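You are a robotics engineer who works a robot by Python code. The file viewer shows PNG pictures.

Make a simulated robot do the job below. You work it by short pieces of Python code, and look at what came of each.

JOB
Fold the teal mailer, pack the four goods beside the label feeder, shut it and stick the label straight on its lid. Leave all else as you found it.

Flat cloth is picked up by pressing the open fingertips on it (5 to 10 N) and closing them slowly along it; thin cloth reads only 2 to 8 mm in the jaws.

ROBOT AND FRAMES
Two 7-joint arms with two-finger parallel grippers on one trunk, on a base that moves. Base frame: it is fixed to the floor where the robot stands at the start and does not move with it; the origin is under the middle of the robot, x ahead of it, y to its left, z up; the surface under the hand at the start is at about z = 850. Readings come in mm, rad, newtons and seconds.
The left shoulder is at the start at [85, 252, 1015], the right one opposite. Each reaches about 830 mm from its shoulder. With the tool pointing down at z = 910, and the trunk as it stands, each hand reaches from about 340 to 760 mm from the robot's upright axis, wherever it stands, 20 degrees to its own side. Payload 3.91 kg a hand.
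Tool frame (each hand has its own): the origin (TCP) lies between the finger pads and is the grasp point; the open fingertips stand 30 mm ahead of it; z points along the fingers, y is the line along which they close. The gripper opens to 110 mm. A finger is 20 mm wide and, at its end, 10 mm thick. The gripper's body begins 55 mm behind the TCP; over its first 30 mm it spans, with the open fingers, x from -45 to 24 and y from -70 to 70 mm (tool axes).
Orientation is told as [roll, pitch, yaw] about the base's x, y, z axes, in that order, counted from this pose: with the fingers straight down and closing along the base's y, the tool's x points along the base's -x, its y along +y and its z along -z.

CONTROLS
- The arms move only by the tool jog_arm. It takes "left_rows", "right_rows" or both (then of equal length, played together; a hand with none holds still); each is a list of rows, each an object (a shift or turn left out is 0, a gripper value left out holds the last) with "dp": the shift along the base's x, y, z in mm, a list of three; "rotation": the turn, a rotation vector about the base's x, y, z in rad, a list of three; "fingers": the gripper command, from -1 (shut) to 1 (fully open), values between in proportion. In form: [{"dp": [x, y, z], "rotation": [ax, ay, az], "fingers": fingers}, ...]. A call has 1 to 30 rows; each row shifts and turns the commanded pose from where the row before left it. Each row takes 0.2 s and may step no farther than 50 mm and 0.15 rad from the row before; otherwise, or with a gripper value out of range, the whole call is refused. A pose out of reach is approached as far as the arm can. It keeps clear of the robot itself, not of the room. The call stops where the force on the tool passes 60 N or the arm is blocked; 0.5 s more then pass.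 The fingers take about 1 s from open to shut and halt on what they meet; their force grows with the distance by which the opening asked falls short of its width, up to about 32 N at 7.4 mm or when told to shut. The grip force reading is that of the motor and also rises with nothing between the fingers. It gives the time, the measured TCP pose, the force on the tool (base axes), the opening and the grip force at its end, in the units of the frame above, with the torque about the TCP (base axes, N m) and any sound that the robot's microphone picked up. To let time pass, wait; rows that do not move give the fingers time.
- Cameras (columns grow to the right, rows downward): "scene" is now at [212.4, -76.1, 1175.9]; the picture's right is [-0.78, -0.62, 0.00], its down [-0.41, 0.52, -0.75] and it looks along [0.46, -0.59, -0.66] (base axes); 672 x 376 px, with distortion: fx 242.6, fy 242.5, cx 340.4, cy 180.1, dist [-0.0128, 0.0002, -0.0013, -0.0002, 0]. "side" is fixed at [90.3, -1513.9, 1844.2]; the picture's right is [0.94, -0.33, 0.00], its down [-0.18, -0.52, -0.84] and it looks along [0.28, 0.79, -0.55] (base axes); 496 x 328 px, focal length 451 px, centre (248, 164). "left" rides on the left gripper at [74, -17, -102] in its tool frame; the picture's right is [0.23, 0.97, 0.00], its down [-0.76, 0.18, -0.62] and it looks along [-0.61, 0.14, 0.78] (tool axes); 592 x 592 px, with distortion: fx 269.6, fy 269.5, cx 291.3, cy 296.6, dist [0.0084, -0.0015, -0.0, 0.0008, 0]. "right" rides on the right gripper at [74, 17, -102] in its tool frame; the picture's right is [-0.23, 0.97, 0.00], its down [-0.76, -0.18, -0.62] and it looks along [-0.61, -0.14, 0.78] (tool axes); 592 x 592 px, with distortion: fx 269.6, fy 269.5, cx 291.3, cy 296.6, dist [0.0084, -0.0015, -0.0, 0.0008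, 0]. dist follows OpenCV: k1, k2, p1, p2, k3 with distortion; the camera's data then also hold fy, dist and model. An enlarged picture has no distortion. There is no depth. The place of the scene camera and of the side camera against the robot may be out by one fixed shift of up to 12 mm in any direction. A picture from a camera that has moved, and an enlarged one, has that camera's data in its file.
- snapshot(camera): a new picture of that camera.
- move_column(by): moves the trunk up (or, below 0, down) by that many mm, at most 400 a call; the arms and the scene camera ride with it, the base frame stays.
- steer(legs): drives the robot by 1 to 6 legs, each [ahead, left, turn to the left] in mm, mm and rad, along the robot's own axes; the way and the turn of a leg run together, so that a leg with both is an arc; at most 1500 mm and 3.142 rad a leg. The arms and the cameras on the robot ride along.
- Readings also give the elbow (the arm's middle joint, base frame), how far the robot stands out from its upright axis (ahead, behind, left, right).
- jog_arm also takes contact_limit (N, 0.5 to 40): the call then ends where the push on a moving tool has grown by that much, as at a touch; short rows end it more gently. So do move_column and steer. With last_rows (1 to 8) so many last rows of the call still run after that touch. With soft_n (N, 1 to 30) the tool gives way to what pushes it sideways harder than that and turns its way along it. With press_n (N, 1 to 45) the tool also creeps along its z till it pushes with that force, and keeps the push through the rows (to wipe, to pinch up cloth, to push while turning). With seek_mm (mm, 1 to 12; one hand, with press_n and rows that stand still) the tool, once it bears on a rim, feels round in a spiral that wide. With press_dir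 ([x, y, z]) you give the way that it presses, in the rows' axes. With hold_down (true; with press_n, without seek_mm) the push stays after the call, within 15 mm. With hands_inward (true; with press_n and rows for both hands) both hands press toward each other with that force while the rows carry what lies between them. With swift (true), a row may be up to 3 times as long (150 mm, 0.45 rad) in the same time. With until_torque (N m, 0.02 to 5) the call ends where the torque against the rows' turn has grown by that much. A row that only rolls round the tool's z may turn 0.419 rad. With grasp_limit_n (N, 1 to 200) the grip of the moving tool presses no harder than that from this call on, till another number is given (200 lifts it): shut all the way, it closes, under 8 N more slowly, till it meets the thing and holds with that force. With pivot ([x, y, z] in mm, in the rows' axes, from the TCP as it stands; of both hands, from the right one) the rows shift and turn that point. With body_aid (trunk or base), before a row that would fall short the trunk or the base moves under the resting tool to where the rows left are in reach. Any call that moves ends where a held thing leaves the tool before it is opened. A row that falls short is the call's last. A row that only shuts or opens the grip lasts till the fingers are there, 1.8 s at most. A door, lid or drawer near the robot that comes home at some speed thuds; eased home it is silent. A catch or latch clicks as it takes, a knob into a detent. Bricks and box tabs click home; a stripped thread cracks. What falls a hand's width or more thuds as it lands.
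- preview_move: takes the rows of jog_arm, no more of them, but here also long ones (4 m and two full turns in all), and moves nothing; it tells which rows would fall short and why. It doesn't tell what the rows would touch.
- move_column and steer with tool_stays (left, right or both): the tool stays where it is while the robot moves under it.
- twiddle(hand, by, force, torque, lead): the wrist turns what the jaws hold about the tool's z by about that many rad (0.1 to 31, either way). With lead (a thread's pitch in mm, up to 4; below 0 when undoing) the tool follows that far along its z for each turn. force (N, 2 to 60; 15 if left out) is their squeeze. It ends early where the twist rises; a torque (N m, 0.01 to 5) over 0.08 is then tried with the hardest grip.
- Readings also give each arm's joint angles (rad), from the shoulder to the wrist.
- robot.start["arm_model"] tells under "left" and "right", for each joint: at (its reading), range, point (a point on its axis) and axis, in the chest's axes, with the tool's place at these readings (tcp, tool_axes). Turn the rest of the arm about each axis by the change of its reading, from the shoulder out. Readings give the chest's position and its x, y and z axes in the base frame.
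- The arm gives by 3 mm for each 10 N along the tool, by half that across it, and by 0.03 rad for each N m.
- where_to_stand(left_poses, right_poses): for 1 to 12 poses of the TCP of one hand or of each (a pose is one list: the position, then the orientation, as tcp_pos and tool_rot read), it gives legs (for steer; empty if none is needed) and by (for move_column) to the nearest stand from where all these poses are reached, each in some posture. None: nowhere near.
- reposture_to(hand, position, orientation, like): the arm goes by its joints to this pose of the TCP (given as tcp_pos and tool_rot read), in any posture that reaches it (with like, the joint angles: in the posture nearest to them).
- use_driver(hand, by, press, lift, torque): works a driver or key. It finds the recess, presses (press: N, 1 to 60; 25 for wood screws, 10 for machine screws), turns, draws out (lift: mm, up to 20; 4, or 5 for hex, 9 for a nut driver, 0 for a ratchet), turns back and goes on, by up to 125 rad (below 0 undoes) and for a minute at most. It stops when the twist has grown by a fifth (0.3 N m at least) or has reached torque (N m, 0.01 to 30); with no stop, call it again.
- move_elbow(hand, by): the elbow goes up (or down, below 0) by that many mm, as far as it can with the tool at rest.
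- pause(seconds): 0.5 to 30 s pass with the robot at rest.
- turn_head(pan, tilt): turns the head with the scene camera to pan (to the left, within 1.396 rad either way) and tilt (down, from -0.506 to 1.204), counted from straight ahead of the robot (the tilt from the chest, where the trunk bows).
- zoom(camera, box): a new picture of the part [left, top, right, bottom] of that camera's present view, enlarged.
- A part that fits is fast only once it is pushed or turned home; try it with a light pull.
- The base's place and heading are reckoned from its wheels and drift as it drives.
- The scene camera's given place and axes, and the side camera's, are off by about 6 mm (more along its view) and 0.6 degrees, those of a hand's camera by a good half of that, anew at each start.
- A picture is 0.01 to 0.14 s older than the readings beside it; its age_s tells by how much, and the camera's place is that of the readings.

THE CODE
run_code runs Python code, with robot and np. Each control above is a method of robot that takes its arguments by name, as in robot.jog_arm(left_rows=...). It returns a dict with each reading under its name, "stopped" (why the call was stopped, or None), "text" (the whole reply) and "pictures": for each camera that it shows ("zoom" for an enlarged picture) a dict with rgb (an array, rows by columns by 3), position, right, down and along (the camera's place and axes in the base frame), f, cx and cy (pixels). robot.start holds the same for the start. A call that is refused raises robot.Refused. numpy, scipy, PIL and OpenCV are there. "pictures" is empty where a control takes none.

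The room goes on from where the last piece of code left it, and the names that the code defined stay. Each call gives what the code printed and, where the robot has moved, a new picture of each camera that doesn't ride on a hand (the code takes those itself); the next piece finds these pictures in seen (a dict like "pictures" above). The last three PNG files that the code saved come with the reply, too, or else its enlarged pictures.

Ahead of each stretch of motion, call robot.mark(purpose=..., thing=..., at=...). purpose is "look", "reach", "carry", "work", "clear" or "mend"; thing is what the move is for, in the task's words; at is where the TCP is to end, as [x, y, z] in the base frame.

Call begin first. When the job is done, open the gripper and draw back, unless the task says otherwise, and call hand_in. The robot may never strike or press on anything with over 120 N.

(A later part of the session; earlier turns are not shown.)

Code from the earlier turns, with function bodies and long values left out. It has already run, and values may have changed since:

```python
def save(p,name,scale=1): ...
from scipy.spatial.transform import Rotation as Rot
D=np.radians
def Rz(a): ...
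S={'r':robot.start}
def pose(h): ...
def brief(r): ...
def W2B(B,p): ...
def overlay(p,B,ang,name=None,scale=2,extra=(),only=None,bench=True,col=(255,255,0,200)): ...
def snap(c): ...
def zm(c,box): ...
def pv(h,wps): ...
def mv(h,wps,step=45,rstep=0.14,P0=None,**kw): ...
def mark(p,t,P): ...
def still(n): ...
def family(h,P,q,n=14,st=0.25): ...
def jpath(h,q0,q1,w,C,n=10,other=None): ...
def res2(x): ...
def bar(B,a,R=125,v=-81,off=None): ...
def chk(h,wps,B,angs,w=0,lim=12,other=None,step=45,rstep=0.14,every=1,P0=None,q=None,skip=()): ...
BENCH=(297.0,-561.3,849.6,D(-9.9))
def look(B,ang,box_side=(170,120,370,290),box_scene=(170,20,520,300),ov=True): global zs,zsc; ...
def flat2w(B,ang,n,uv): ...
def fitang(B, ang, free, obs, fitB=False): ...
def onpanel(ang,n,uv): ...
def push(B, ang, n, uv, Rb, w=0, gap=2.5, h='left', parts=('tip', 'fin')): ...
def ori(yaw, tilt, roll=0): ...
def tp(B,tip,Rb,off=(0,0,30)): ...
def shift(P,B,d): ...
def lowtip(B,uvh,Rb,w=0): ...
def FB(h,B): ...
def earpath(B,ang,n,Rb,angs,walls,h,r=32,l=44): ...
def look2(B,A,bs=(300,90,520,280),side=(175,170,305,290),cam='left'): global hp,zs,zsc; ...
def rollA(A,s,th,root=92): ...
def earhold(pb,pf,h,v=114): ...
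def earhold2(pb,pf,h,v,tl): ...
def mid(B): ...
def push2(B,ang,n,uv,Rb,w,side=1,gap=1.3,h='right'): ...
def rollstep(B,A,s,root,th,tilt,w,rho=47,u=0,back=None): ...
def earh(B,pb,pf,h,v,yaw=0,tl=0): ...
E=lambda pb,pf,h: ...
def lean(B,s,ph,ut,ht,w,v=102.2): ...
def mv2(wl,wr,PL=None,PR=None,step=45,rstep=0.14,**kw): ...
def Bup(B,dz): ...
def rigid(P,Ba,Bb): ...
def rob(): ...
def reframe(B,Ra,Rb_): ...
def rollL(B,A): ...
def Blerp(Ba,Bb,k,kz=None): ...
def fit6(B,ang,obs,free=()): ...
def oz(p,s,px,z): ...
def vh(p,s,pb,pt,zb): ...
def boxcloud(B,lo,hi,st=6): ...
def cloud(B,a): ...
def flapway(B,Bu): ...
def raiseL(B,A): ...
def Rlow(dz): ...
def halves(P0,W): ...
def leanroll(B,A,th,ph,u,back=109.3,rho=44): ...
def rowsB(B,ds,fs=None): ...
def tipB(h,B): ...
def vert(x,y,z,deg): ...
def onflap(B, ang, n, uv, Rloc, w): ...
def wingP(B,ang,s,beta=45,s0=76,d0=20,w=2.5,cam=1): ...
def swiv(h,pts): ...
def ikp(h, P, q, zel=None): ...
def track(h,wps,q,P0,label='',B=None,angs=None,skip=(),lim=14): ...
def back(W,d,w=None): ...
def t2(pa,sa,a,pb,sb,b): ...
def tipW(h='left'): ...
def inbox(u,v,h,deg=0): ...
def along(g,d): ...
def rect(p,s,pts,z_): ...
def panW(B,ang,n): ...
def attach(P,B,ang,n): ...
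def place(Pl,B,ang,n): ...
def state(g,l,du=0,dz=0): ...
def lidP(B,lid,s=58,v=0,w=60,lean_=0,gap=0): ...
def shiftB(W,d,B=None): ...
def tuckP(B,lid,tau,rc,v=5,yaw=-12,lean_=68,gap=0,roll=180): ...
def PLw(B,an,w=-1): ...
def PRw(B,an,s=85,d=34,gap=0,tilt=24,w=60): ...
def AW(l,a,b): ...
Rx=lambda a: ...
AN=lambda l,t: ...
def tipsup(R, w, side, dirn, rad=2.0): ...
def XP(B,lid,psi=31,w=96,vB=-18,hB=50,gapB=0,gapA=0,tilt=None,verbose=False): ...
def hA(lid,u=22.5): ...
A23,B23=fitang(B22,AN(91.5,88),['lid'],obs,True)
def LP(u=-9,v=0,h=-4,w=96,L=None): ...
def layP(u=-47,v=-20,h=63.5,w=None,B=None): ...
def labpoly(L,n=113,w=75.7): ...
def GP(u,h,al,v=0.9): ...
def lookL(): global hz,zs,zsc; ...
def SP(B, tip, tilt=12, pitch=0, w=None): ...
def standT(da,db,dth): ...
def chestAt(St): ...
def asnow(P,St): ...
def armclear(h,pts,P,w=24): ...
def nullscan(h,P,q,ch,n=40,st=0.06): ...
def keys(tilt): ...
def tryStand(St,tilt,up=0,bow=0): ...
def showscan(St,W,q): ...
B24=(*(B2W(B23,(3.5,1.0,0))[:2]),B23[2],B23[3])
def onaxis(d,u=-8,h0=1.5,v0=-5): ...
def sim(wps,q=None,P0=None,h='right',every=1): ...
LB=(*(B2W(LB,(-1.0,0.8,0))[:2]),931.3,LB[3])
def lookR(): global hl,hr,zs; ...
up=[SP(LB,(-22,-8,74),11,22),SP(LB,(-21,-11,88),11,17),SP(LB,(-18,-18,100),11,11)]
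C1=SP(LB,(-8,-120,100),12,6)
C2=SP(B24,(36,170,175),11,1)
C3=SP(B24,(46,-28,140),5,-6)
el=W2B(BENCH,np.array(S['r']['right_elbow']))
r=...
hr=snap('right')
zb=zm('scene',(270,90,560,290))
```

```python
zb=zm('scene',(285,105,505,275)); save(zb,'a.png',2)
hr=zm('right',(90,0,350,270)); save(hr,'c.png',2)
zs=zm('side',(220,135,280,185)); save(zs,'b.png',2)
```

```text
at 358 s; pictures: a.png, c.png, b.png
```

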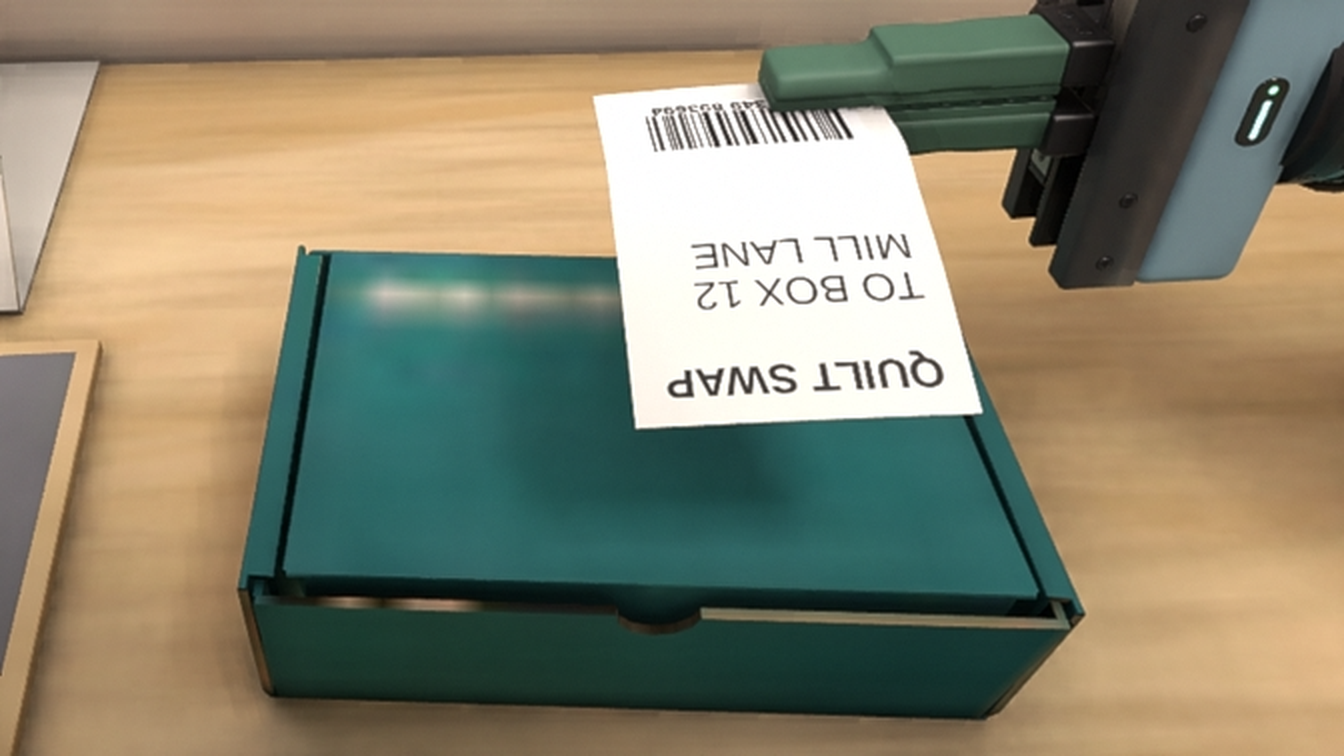

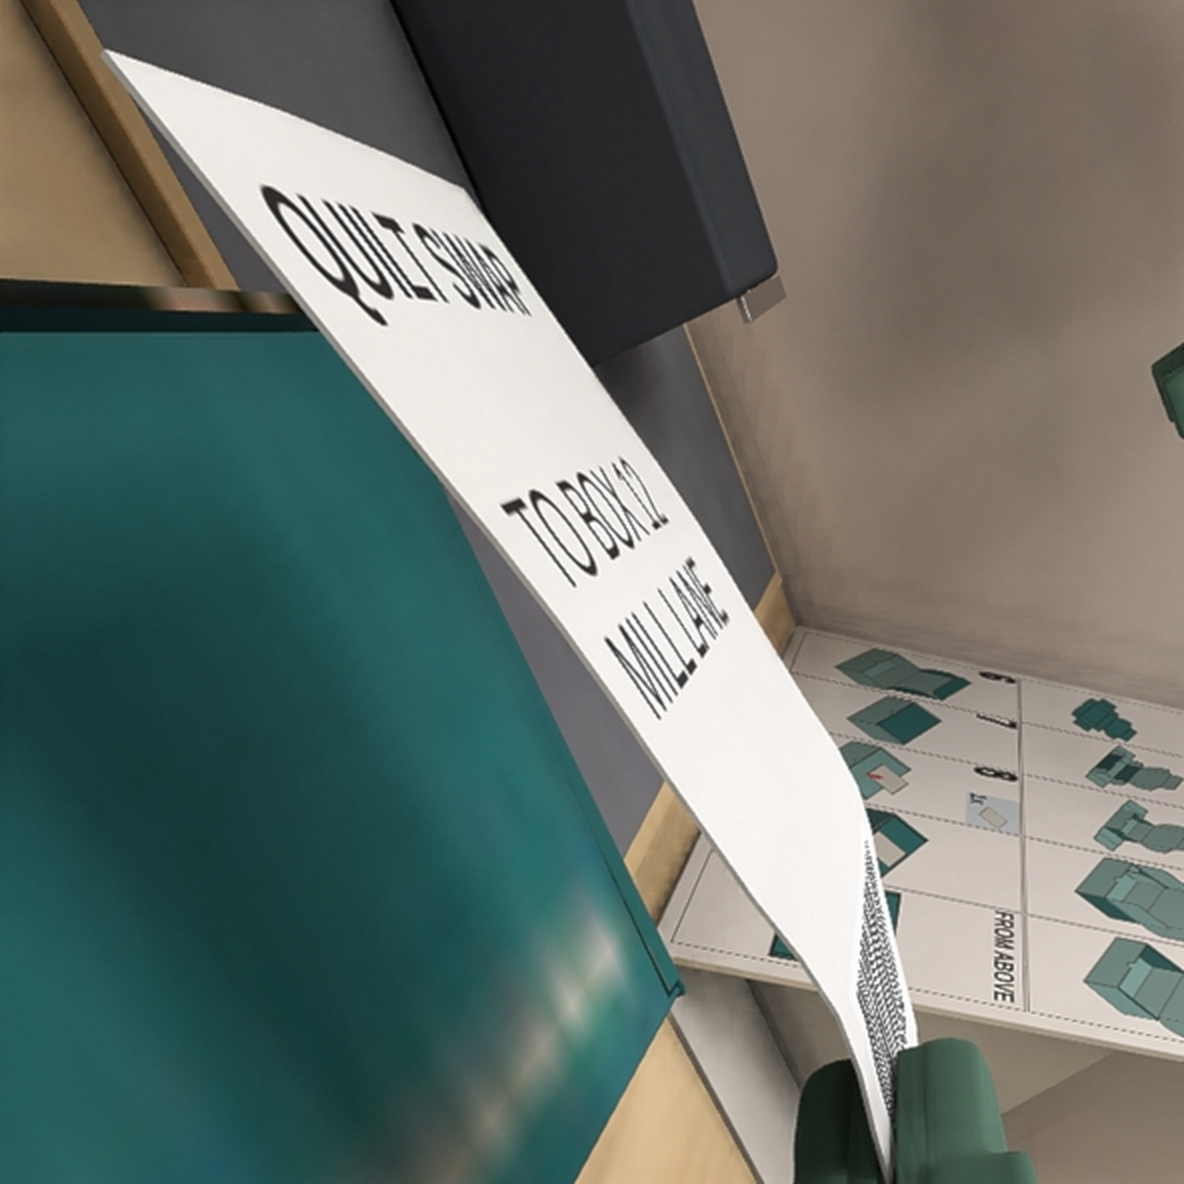

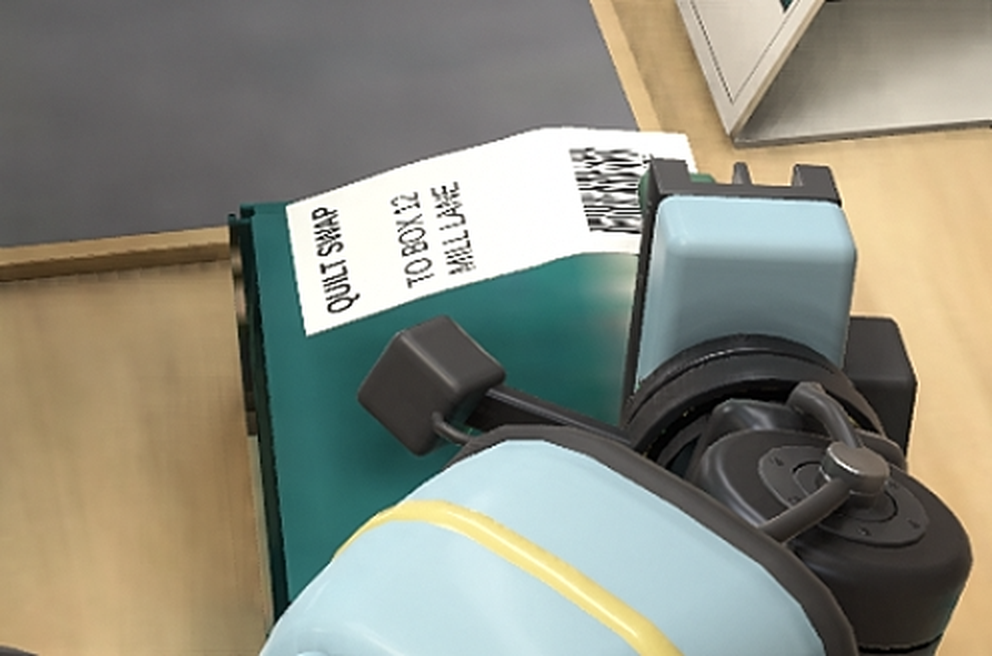

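```python
obs=[(zb,2,'lid',(257,97),(287,575)),(zb,2,'lid',(257,-97),(1037,598)),(zb,2,'lid',(128,97),(331,254)),(zb,2,'sideL',(66.8,169.4),(302,248)),(zb,2,'sideL',(-66.8,169.4),(241,587)),(zb,2,'sideR',(-66.8,-169.4),(1081,615)),(zb,2,'sideL',(-66.8,106),(270,691)),(zb,2,'sideR',(-66.8,-106),(988,713))]
for dz in (0,1.5,3):
    Bz=(B24[0],B24[1],852+dz,B24[3]); A25,B25=fitang(Bz,A23,['lid'],obs,True); print(dz,np.degrees(B25[3]).round(2),W2B(B24,np.array(B25[:3])).round(1))
Bz=(B24[0],B24[1],853.2,B24[3]); A25,B25=fitang(Bz,A23,['lid'],obs,True)
for n,a,b in (('TR',(982,414),(107,50)),('TL',(636,429),(464,189))):
    X,res=t2(zb,2,a,hr,2,b); print(n,W2B(B25,X).round(1),res)
for n,a,b in (('TR',(982,414),(306,335)),('TL',(636,429),(287,205)),('BL',(594,96),(686,134)),('box FL top',(241,587),(231,217))):
    X,res=t2(zb,2,a,zs,2,b); print(n,'side',W2B(B25,X).round(1),res)
X,res=t2(zb,2,(302,248),hr,2,(683,990)); print('box BL top',W2B(B25,X).round(1),res)
for k,p in {'lidFL':(287,575),'lidFR':(1037,598),'lidBL':(331,254)}.items(): print(k,W2B(B25,oz(zb,2,p,B25[2]+62.5)).round(1))
tipB('right',B25)
```

```text
{'back': 88.5, 'front': 88, 'lid': 91.5, 'tuck': 88, 'eFR': 90, 'eBR': 90, 'eFL': 90, 'eBL': 90, 'sideR': 90, 'stripR': 90, 'inR': 90, 'sideL': 90, 'stripL': 90, 'inL': 90, 'wingL': 90, 'wingR': 90} res 9.8
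0 -14.64 [ 1.5  0.1 -1.2]
{'back': 88.5, 'front': 88, 'lid': 91.8, 'tuck': 88, 'eFR': 90, 'eBR': 90, 'eFL': 90, 'eBL': 90, 'sideR': 90, 'stripR': 90, 'inR': 90, 'sideL': 90, 'stripL': 90, 'inL': 90, 'wingL': 90, 'wingR': 90} res 9.7
1.5 -14.63 [0.9 0.4 0.3]
{'back': 88.5, 'front': 88, 'lid': 92.1, 'tuck': 88, 'eFR': 90, 'eBR': 90, 'eFL': 90, 'eBL': 90, 'sideR': 90, 'stripR': 90, 'inR': 90, 'sideL': 90, 'stripL': 90, 'inL': 90, 'wingL': 90, 'wingR': 90} res 9.1
3 -14.62 [0.3 0.7 1.8]
{'back': 88.5, 'front': 88, 'lid': 91.7, 'tuck': 88, 'eFR': 90, 'eBR': 90, 'eFL': 90, 'eBL': 90, 'sideR': 90, 'stripR': 90, 'inR': 90, 'sideL': 90, 'stripL': 90, 'inL': 90, 'wingL': 90, 'wingR': 90} res 9.7
TR [-55.  -61.2 127.5] [1. 1.]
TL [-55.9  13.3 120.5] [1. 1.]
TR side [-56.2 -63.  124.9] [1.9 1.9]
TL side [-57.5  12.3 118.5] [1.6 1.6]
BL side [ 52.4  15.2 133.9] [1.6 1.6]
box FL top side [-67.8 107.   58.3] [4.2 4.2]
box BL top [ 69.  107.7  61.6] [0.5 0.5]
lidFL [-61.8  96.4  62.5]
lidFR [-62.1 -97.4  62.5]
lidBL [64.5 97.  62.5]
right tip [ 46.7 -28.7 140.3] palm edge [  24.5 -113.4  150.6] F [-0.9  0.6  1.5] T [ 0.03 -0.    0.03] w 0.5
at 358 s; pictures: none, as the robot has not moved
```

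```python
def SPy(tip,tilt,pitch,dyaw=-0.5,w=None,B=None):
    B=B or B25; Rb=Rz(D(dyaw))@Rot.from_rotvec([0,-D(pitch),0]).as_matrix()@Rx(90-tilt)@ori(0,0,0); return (*tp(B,tip,Rb),w)
R1=SPy((45.6,-28,95),1,-2)
PL=pose('left'); PR=pose('right')
def LV(u,v,h,w,lean_=0,B=None): return (*tp(B or B25,(u,v,h),ori(0,lean_,180)),w)
WL=[LV(-10,200,190,26,8),LV(-46,20,135,26,2),LV(-47,-21.5,108,26)]
q=sim([R1,SPy((45.6,-28,86),1,-2),SPy((80,-28,86),3,-2),SPy((79,-30,56),12,0)],every=1)
print(pv('right',[R1,SPy((45.6,-28,86),1,-2),SPy((80,-28,86),3,-2),SPy((79,-30,56),12,0)]))
q=chk('left',WL+[LV(-47,-21.5,64,26),LV(52,-21.5,64,26)],B25,A25,w=30,lim=30,other=('right',R1[:2],1),every=3,skip=('lid','front','tuck','back','wing','side','strip','/in','/e'))
print(pv('left',WL+[LV(-47,-21.5,64,26),LV(52,-21.5,64,26)]))
```

```text
0 [226. 358. 121.] 0 [2.62, 1.05, -2.23, 1.97, 0.42, 0.7, 2.76] el [-10. -57. 229.] 71 wrist/bench
1 [225. 358.  99.] 0 [2.51, 1.06, -2.19, 1.97, 0.46, 0.7, 2.62] el [ -6. -59. 210.] 40 wrist/bench
2 [225. 358.  90.] 0 [2.49, 1.05, -2.18, 1.96, 0.46, 0.7, 2.6] el [ -4. -58. 206.] 31 wrist/bench
3 [260. 355.  90.] 0 [2.5, 0.98, -2.2, 1.83, 0.44, 0.76, 2.66] el [ 16. -43. 215.] 39 wrist/bench
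4 [259. 354.  75.] 0 [2.54, 0.96, -2.24, 1.83, 0.38, 0.73, 2.69] el [ 17. -40. 222.] 41 wrist/bench
5 [258. 353.  60.] 0 [2.58, 0.94, -2.29, 1.84, 0.33, 0.7, 2.72] el [ 19. -37. 230.] 43 wrist/bench
every row is in reach
3 [ -1. 289. 201.] q [2.8, 0.8, -1.5, 1.8, -1.2, 1.8, 1.1]  
5 [-10. 200. 190.] q [2.7, 0.6, -1.5, 1.8, -1.1, 1.7, 1.2]  
6 [-17. 164. 179.] q [2.7, 0.5, -1.5, 1.8, -1.1, 1.7, 1.3]  
9 [-39.  56. 146.] q [2.7, 0.2, -1.5, 1.7, -1.1, 1.6, 1.5]  
10 [-46.  20. 135.] q [2.7, 0.1, -1.5, 1.6, -1.1, 1.6, 1.5]  
12 [-47. -21. 108.] q [2.7, -0.0, -1.6, 1.5, -1.1, 1.6, 1.5]  
13 [-47. -21.  64.] q [2.6, -0.0, -1.6, 1.6, -1.2, 1.5, 1.5]  
15 [ 19. -21.  64.] q [2.5, -0.1, -1.7, 1.3, -1.2, 1.5, 1.3]  fin+/o_tip-:5 fin+/o_tip+:6 fin+/o_fin-:6 fin+/o_fin+:6 tip+/o_tip-:6 tip+/o_tip+:10
16 [ 52. -21.  64.] q [2.5, -0.1, -1.7, 1.2, -1.2, 1.6, 1.2]  fin+/o_tip+:-6 fin+/o_tip-:-5 tip+/o_tip-:-4 fin+/o_fin+:3 fin+/o_fin-:4 tip+/o_tip+:6
every row is in reach
at 358 s; pictures: scene, side
```

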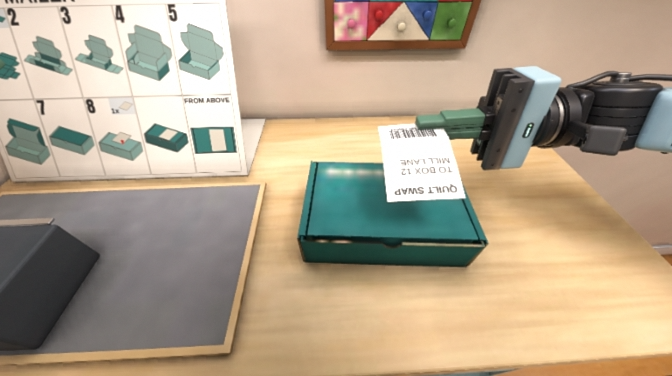

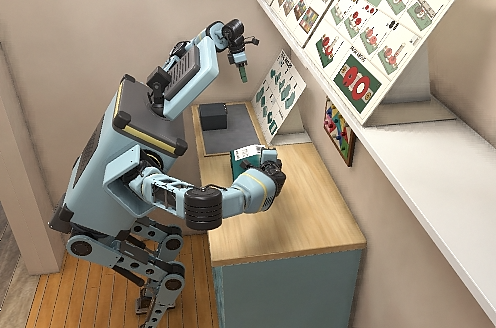

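```python
mark('carry','label',SPy((45.6,-28,86),1,-2))
r=mv('right',[(*R1,12)],P0=PR); tipB('right',B25); print(W2B(BENCH,np.array(S['r']['right_elbow'])).round(0))
zb=zm('scene',(295,125,495,265)); save(zb,'a.png',2)
hr=zm('right',(60,0,340,280)); save(hr,'c.png',2)
zs=zm('side',(220,140,280,190)); save(zs,'b.png',2)
```

```text
t 359.1 stopped: None
  left [655.9, 198.1, 1099.2] [0.002, 0.202, 2.979] F [-0.5, 0.7, -0.9] T [0.01, -0.02, -0.04] w 29.6 g 0.1 el [451.8, 413.3, 1127.3] q [2.78, 1.0, -1.52, 1.7, -1.3, 1.92, 0.77]
  right [573.1, -277.5, 949.7] [1.552, 0.036, -0.26] F [0.6, 0.1, 0.7] T [0.03, 0.0, -0.03] w 0.5 g 18.2 el [281.4, -616.6, 1058.6] q [2.51, 1.06, -2.18, 1.97, 0.45, 0.7, 2.64]
  > right joints allow a turn about the tool's z of: [0.524, -6.283]
right tip [ 46.1 -29.   95.9] palm edge [  22.3 -113.9   98.4] F [0.6 0.2 0.7] T [ 0.03  0.01 -0.03] w 0.5
[ -6. -57. 209.]
at 359 s; pictures: scene, side, a.png, c.png, b.png
```

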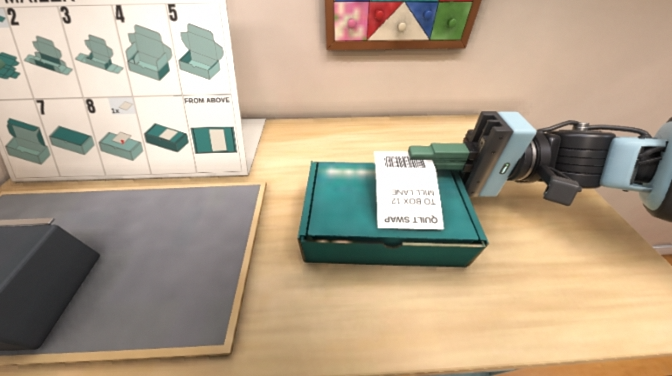

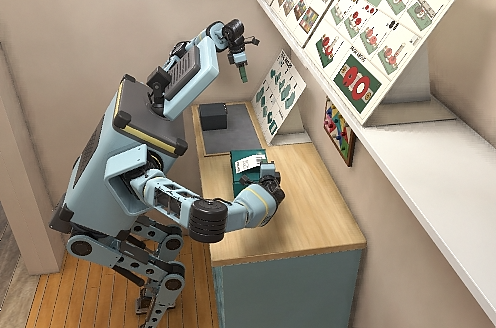

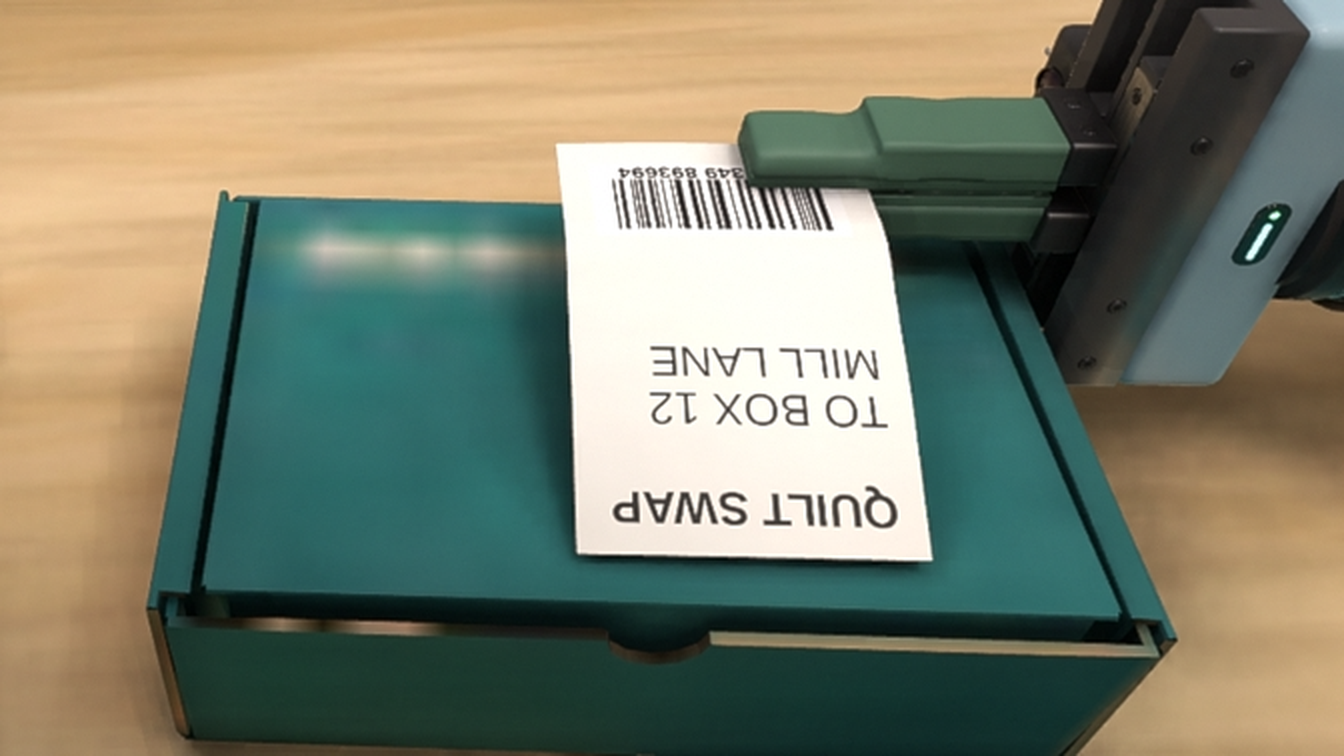

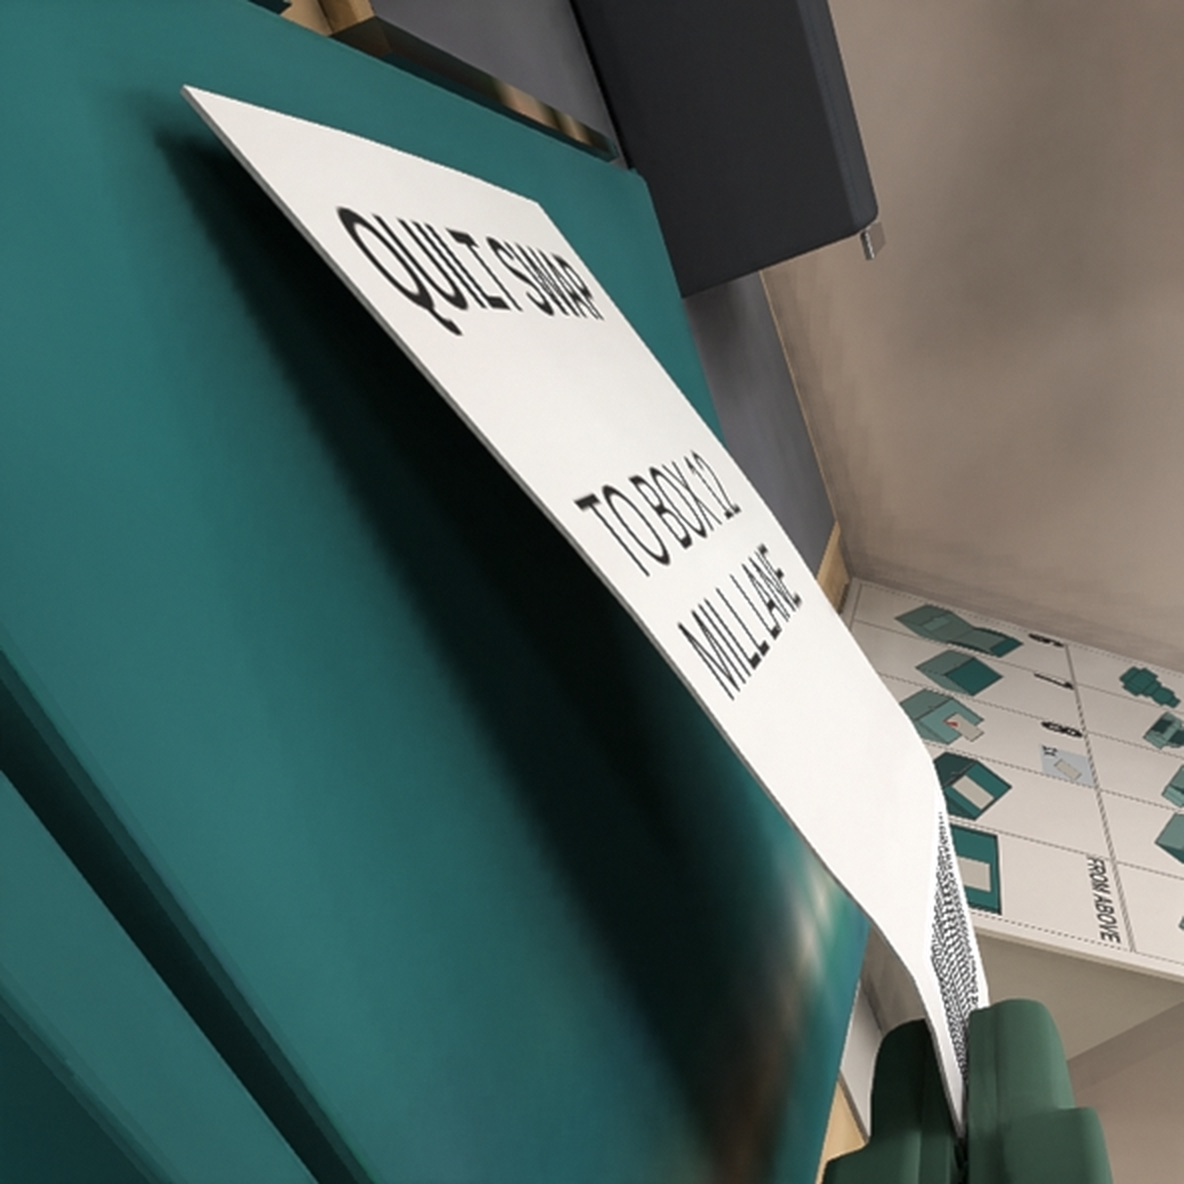

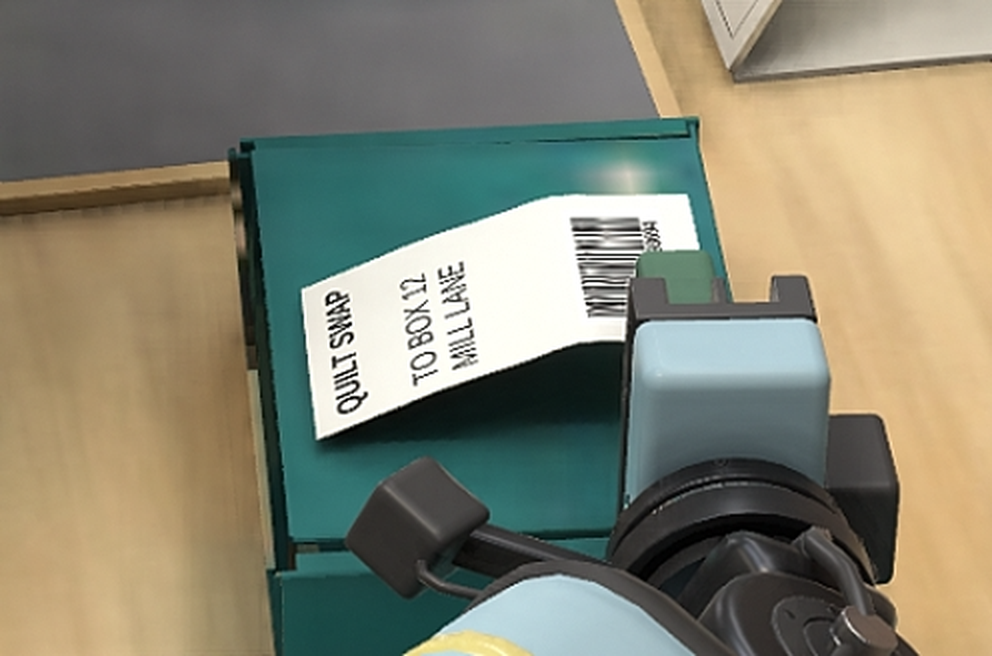

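```python
P_={}
for n,a,b in (('TR',(932,561),(186,85)),('TL',(577,553),(538,202)),('lidFL',(205,591),(641,174))):
    X,res=t2(zb,2,a,hr,2,b); P_[n]=W2B(B25,X); print(n,P_[n].round(1),res)
for n,a,b in (('TR',(932,561),(316,439)),('TL',(577,553),(302,289)),('BL',(556,143),(687,195)),('lidFL',(205,591),(252,152)),('lidFR',(1118,620),(288,538))):
    X,res=t2(zb,2,a,zs,2,b); P_[n+'s']=W2B(B25,X); print(n,'side',P_[n+'s'].round(1),res)
ang=lambda a,b:np.degrees(np.arctan2(-(a[0]-b[0]),a[1]-b[1]))
print('edge',ang(P_['TL'],P_['TR']),ang(P_['TLs'],P_['TRs']),'lid',ang(P_['lidFLs'],P_['lidFRs']),'left side',np.degrees(np.arctan2(P_['BLs'][1]-P_['TLs'][1],P_['BLs'][0]-P_['TLs'][0])))
for k,p in {'lidFL':(205,591),'lidFR':(1118,620),'lidBL':(260,199)}.items(): print(k,W2B(B25,oz(zb,2,p,B25[2]+62.5)).round(1))
```

```text
TR [-53.2 -58.3  70.1] [0.8 0.8]
TL [-52.8  16.7  68.6] [0.7 0.7]
lidFL [-62.5  96.1  65.2] [0.9 0.9]
TR side [-54.6 -59.7  67.9] [1.7 1.7]
TL side [-54.2  15.9  66.7] [1.6 1.6]
BL side [53.7 16.  92.2] [1.8 1.8]
lidFL side [-64.1  95.6  63. ] [1.7 1.7]
lidFR side [-64.4 -97.5  62.7] [1.7 1.7]
edge -0.29985958336473123 -0.32920803847965807 lid -0.07915982232993707 left side 0.075036641526724
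lidFL [-61.9  96.3  62.5]
lidFR [-62.4 -97.6  62.5]
lidBL [65.1 96.6 62.5]
at 359 s; pictures: none, as the robot has not moved
```

```python
PL=pose('left'); PR=pose('right')
Rr=Rz(D(0.15))@PR[1]
wr=[(PR[0]+Rz(B25[3])@np.array(d),Rr) for d in ((-1.2,0,-0.5),(-2.2,0,-1.5),(-2.2,0,-3),(-2.2,0,-5),(-2.2,0,-7),(-2.2,0,-8.8))]
WL=[LV(-10,200,190,26,8),LV(-44,25,125,26,2),LV(-46.5,-20.5,88,26)]
print(pv('left',WL))
mark('carry','label',wr[-1])
r=mv2(WL,wr,PL=PL,PR=PR); tipB('left',B25); tipB('right',B25); PRc=wr[-1]
zb=zm('scene',(295,125,495,265)); save(zb,'a.png',2)
hr=zm('right',(60,0,340,280)); save(hr,'c.png',1.5)
hl=zm('left',(120,60,480,350)); save(hl,'b.png',2)
```

```text
every row is in reach
t 362.4 stopped: None
  left [491.9, -217.4, 972.4] [0.003, -0.001, 2.887] F [0.2, 0.6, -0.5] T [0.03, -0.01, 0.01] w 26.1 g 0.1 el [524.2, 89.8, 1152.6] q [2.62, -0.04, -1.57, 1.57, -1.13, 1.55, 1.52]
  right [570.2, -274.5, 939.8] [1.552, 0.036, -0.26] F [0.4, 0.5, -0.5] T [-0.01, -0.02, -0.02] w 0.5 g 18.4 el [283.1, -616.6, 1054.2] q [2.49, 1.06, -2.18, 1.98, 0.45, 0.7, 2.61]
  > left joints allow a turn about the tool's z of: [4.538, -1.571]
  > right joints allow a turn about the tool's z of: [0.524, -6.283]
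left tip [-47.8 -21.5  89.2] palm edge [-24.2 -21.2 174.2] F [ 0.   0.6 -0.5] T [ 0.03 -0.    0.01] w 26.1
right tip [ 42.5 -26.9  86. ] palm edge [  18.7 -111.7   88.5] F [ 0.3  0.6 -0.5] T [-0.   -0.02 -0.02] w 0.5
at 362 s; pictures: scene, side, a.png, c.png, b.png
```

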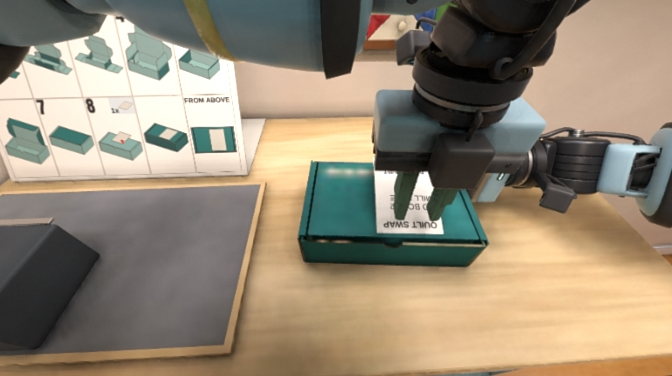

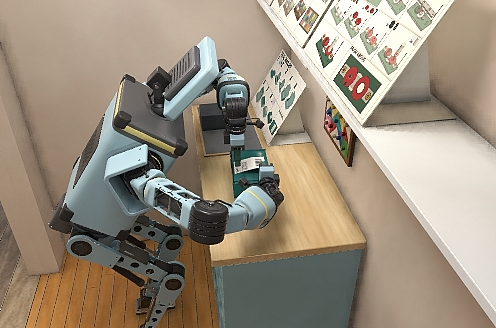

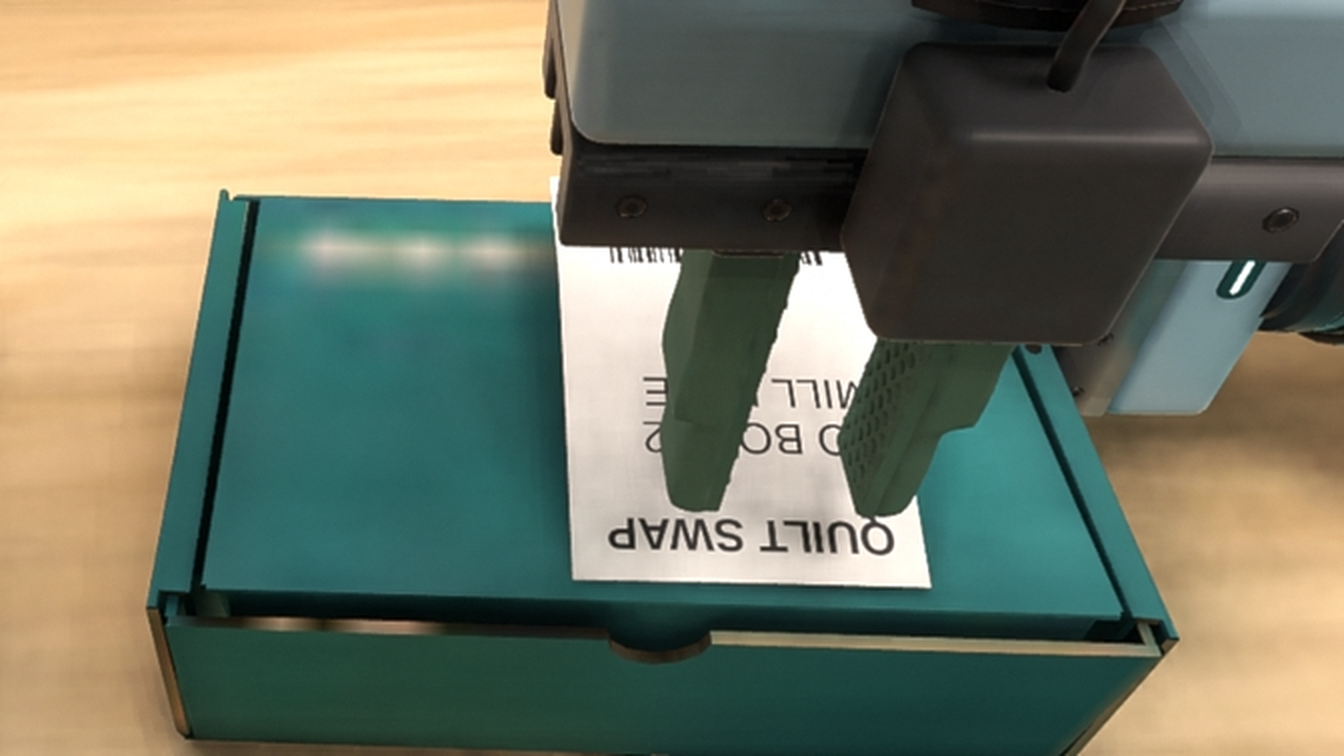

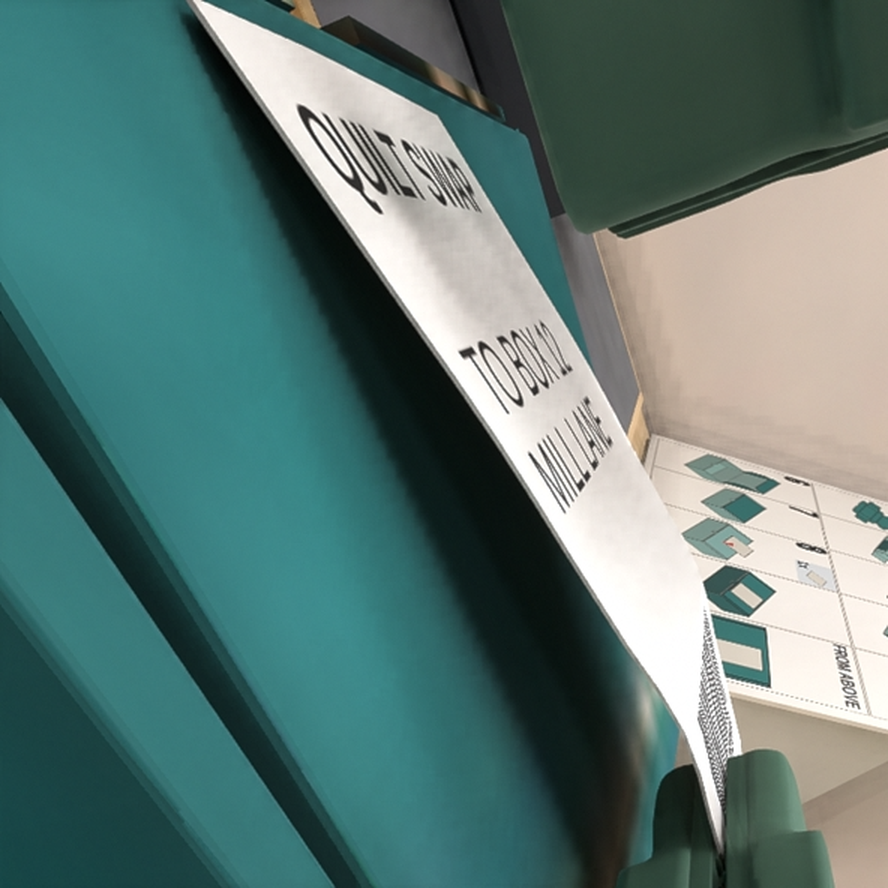

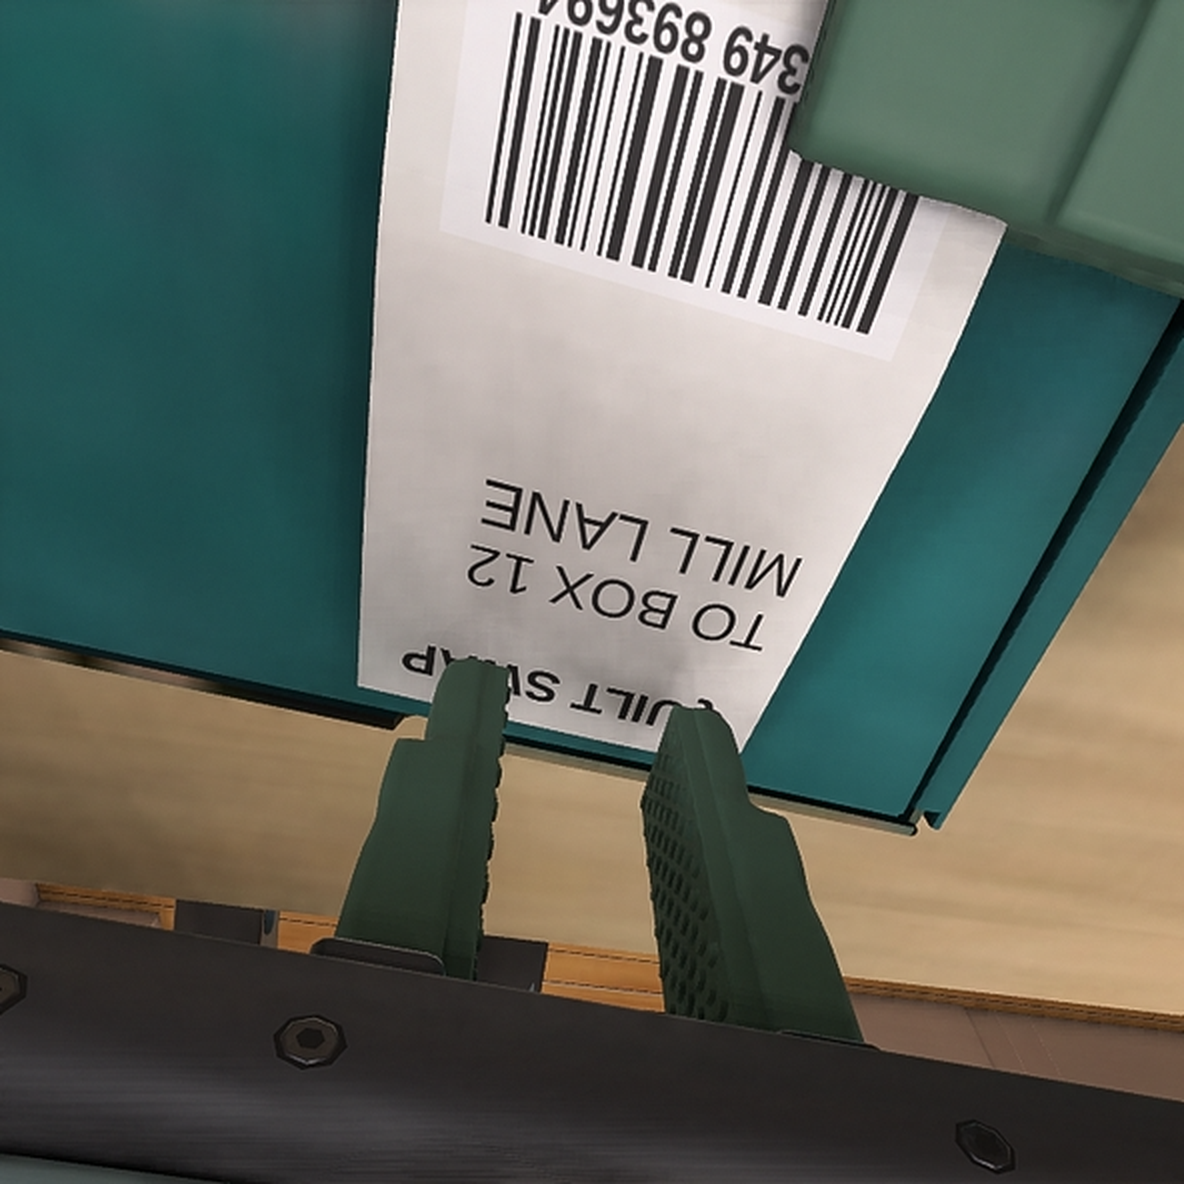

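```python
zl=B25[2]+63
a=W2B(B25,oz(zb,2,(573,579),zl)); b=W2B(B25,oz(zb,2,(931,587),zl)); print(a.round(1),b.round(1),ang(a,b))
X,res=t2(zb,2,(573,579),hr,1.5,(438,115)); print('TL',W2B(B25,X).round(1),res)
X,res=t2(zb,2,(573,579),hl,2,(358,686)); print('TL',W2B(B25,X).round(1),res)
X,res=t2(zb,2,(552,178),hr,1.5,(741,752)); print('BL~',W2B(B25,X).round(1),res)
# left camera: label's front edge and lid's front edge and right edge, on the lid's plane
for k,p in {'lab0':(358,686),'lab1':(660,750),'lidf0':(20,634),'lidf1':(905,818),'lidr0':(905,818),'lidr1':(1176,300)}.items(): print(k,W2B(B25,oz(hl,2,p,zl)).round(1))
```

```text
[-56.9  17.1  63. ] [-56.3 -59.6  63. ] 0.4431598578929393
TL [-57.6  17.6  65.4] [0.6 0.6]
TL [-58.9  17.9  66.4] [0.2 0.2]
BL~ [53.9 16.7 82.4] [0.5 0.5]
lab0 [-60.7  18.5  63. ]
lab1 [-60.5 -42.4  63. ]
lidf0 [-64.9  80.9  63. ]
lidf1 [-64.  -98.4  63. ]
lidr0 [-64.  -98.4  63. ]
lidr1 [ 30.4 -94.6  63. ]
at 362 s; pictures: none, as the robot has not moved
```

```python
PL=pose('left')
mark('work','label',LV(-47,-20.8,65,26))
r=mv('left',[(PL[0]+Rz(B25[3])@[0.8,0.6,-14],PL[1],26,14),(PL[0]+Rz(B25[3])@[0.8,0.6,-20.5],PL[1],26,3.5)],P0=PL); tipB('left',B25)
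r=brief(robot.jog_arm(left_rows=still(5),press_n=7,hold_down=True)); tipB('left',B25); tipB('right',B25)
zb=zm('scene',(295,125,495,265)); save(zb,'a.png',2)
hr=snap('right'); save(hr,'c.png',1.5)
hl=snap('left'); save(hl,'b.png',1.5)
```

```text
t 363.5 stopped: None
  left [493.9, -217.3, 952.1] [0.003, 0.001, 2.887] F [0.2, 0.4, 0.5] T [0.02, 0.0, 0.0] w 25.8 g 0.1 el [531.0, 89.7, 1143.0] q [2.59, -0.03, -1.6, 1.59, -1.16, 1.52, 1.53]
  right [570.3, -274.5, 939.7] [1.552, 0.036, -0.26] F [-0.2, 0.9, 0.3] T [0.01, -0.03, -0.02] w 0.5 g 18.5 el [283.1, -616.6, 1054.2] q [2.49, 1.06, -2.18, 1.98, 0.45, 0.7, 2.61]
  > left joints allow a turn about the tool's z of: [4.538, -1.571]
left tip [-45.8 -20.9  68.9] palm edge [-22.4 -20.6 153.9] F [0.1 0.4 0.5] T [0.02 0.01 0.  ] w 25.8
t 364.7 stopped: None
  left [493.3, -217.7, 949.6] [0.005, 0.001, 2.887] F [0.8, 0.8, 6.2] T [0.03, 0.02, 0.02] w 25.8 g 0.1 el [532.4, 91.5, 1145.3] q [2.58, -0.03, -1.6, 1.6, -1.17, 1.52, 1.53]
  right [569.9, -275.5, 939.6] [1.552, 0.036, -0.259] F [-1.7, -0.1, -1.6] T [-0.05, -0.05, 0.08] w 0.5 g 18.4 el [283.1, -616.6, 1054.2] q [2.49, 1.06, -2.18, 1.97, 0.45, 0.7, 2.61]
  > left joints allow a turn about the tool's z of: [4.538, -1.571]
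left tip [-46.3 -21.5  66.4] palm edge [-22.9 -21.  151.4] F [0.6 1.  6.2] T [0.02 0.03 0.02] w 25.8
right tip [ 42.5 -27.9  85.8] palm edge [  18.7 -112.8   88.3] F [-1.6 -0.5 -1.6] T [-0.04 -0.06  0.08] w 0.5
at 365 s; pictures: scene, side, a.png, c.png, b.png
```

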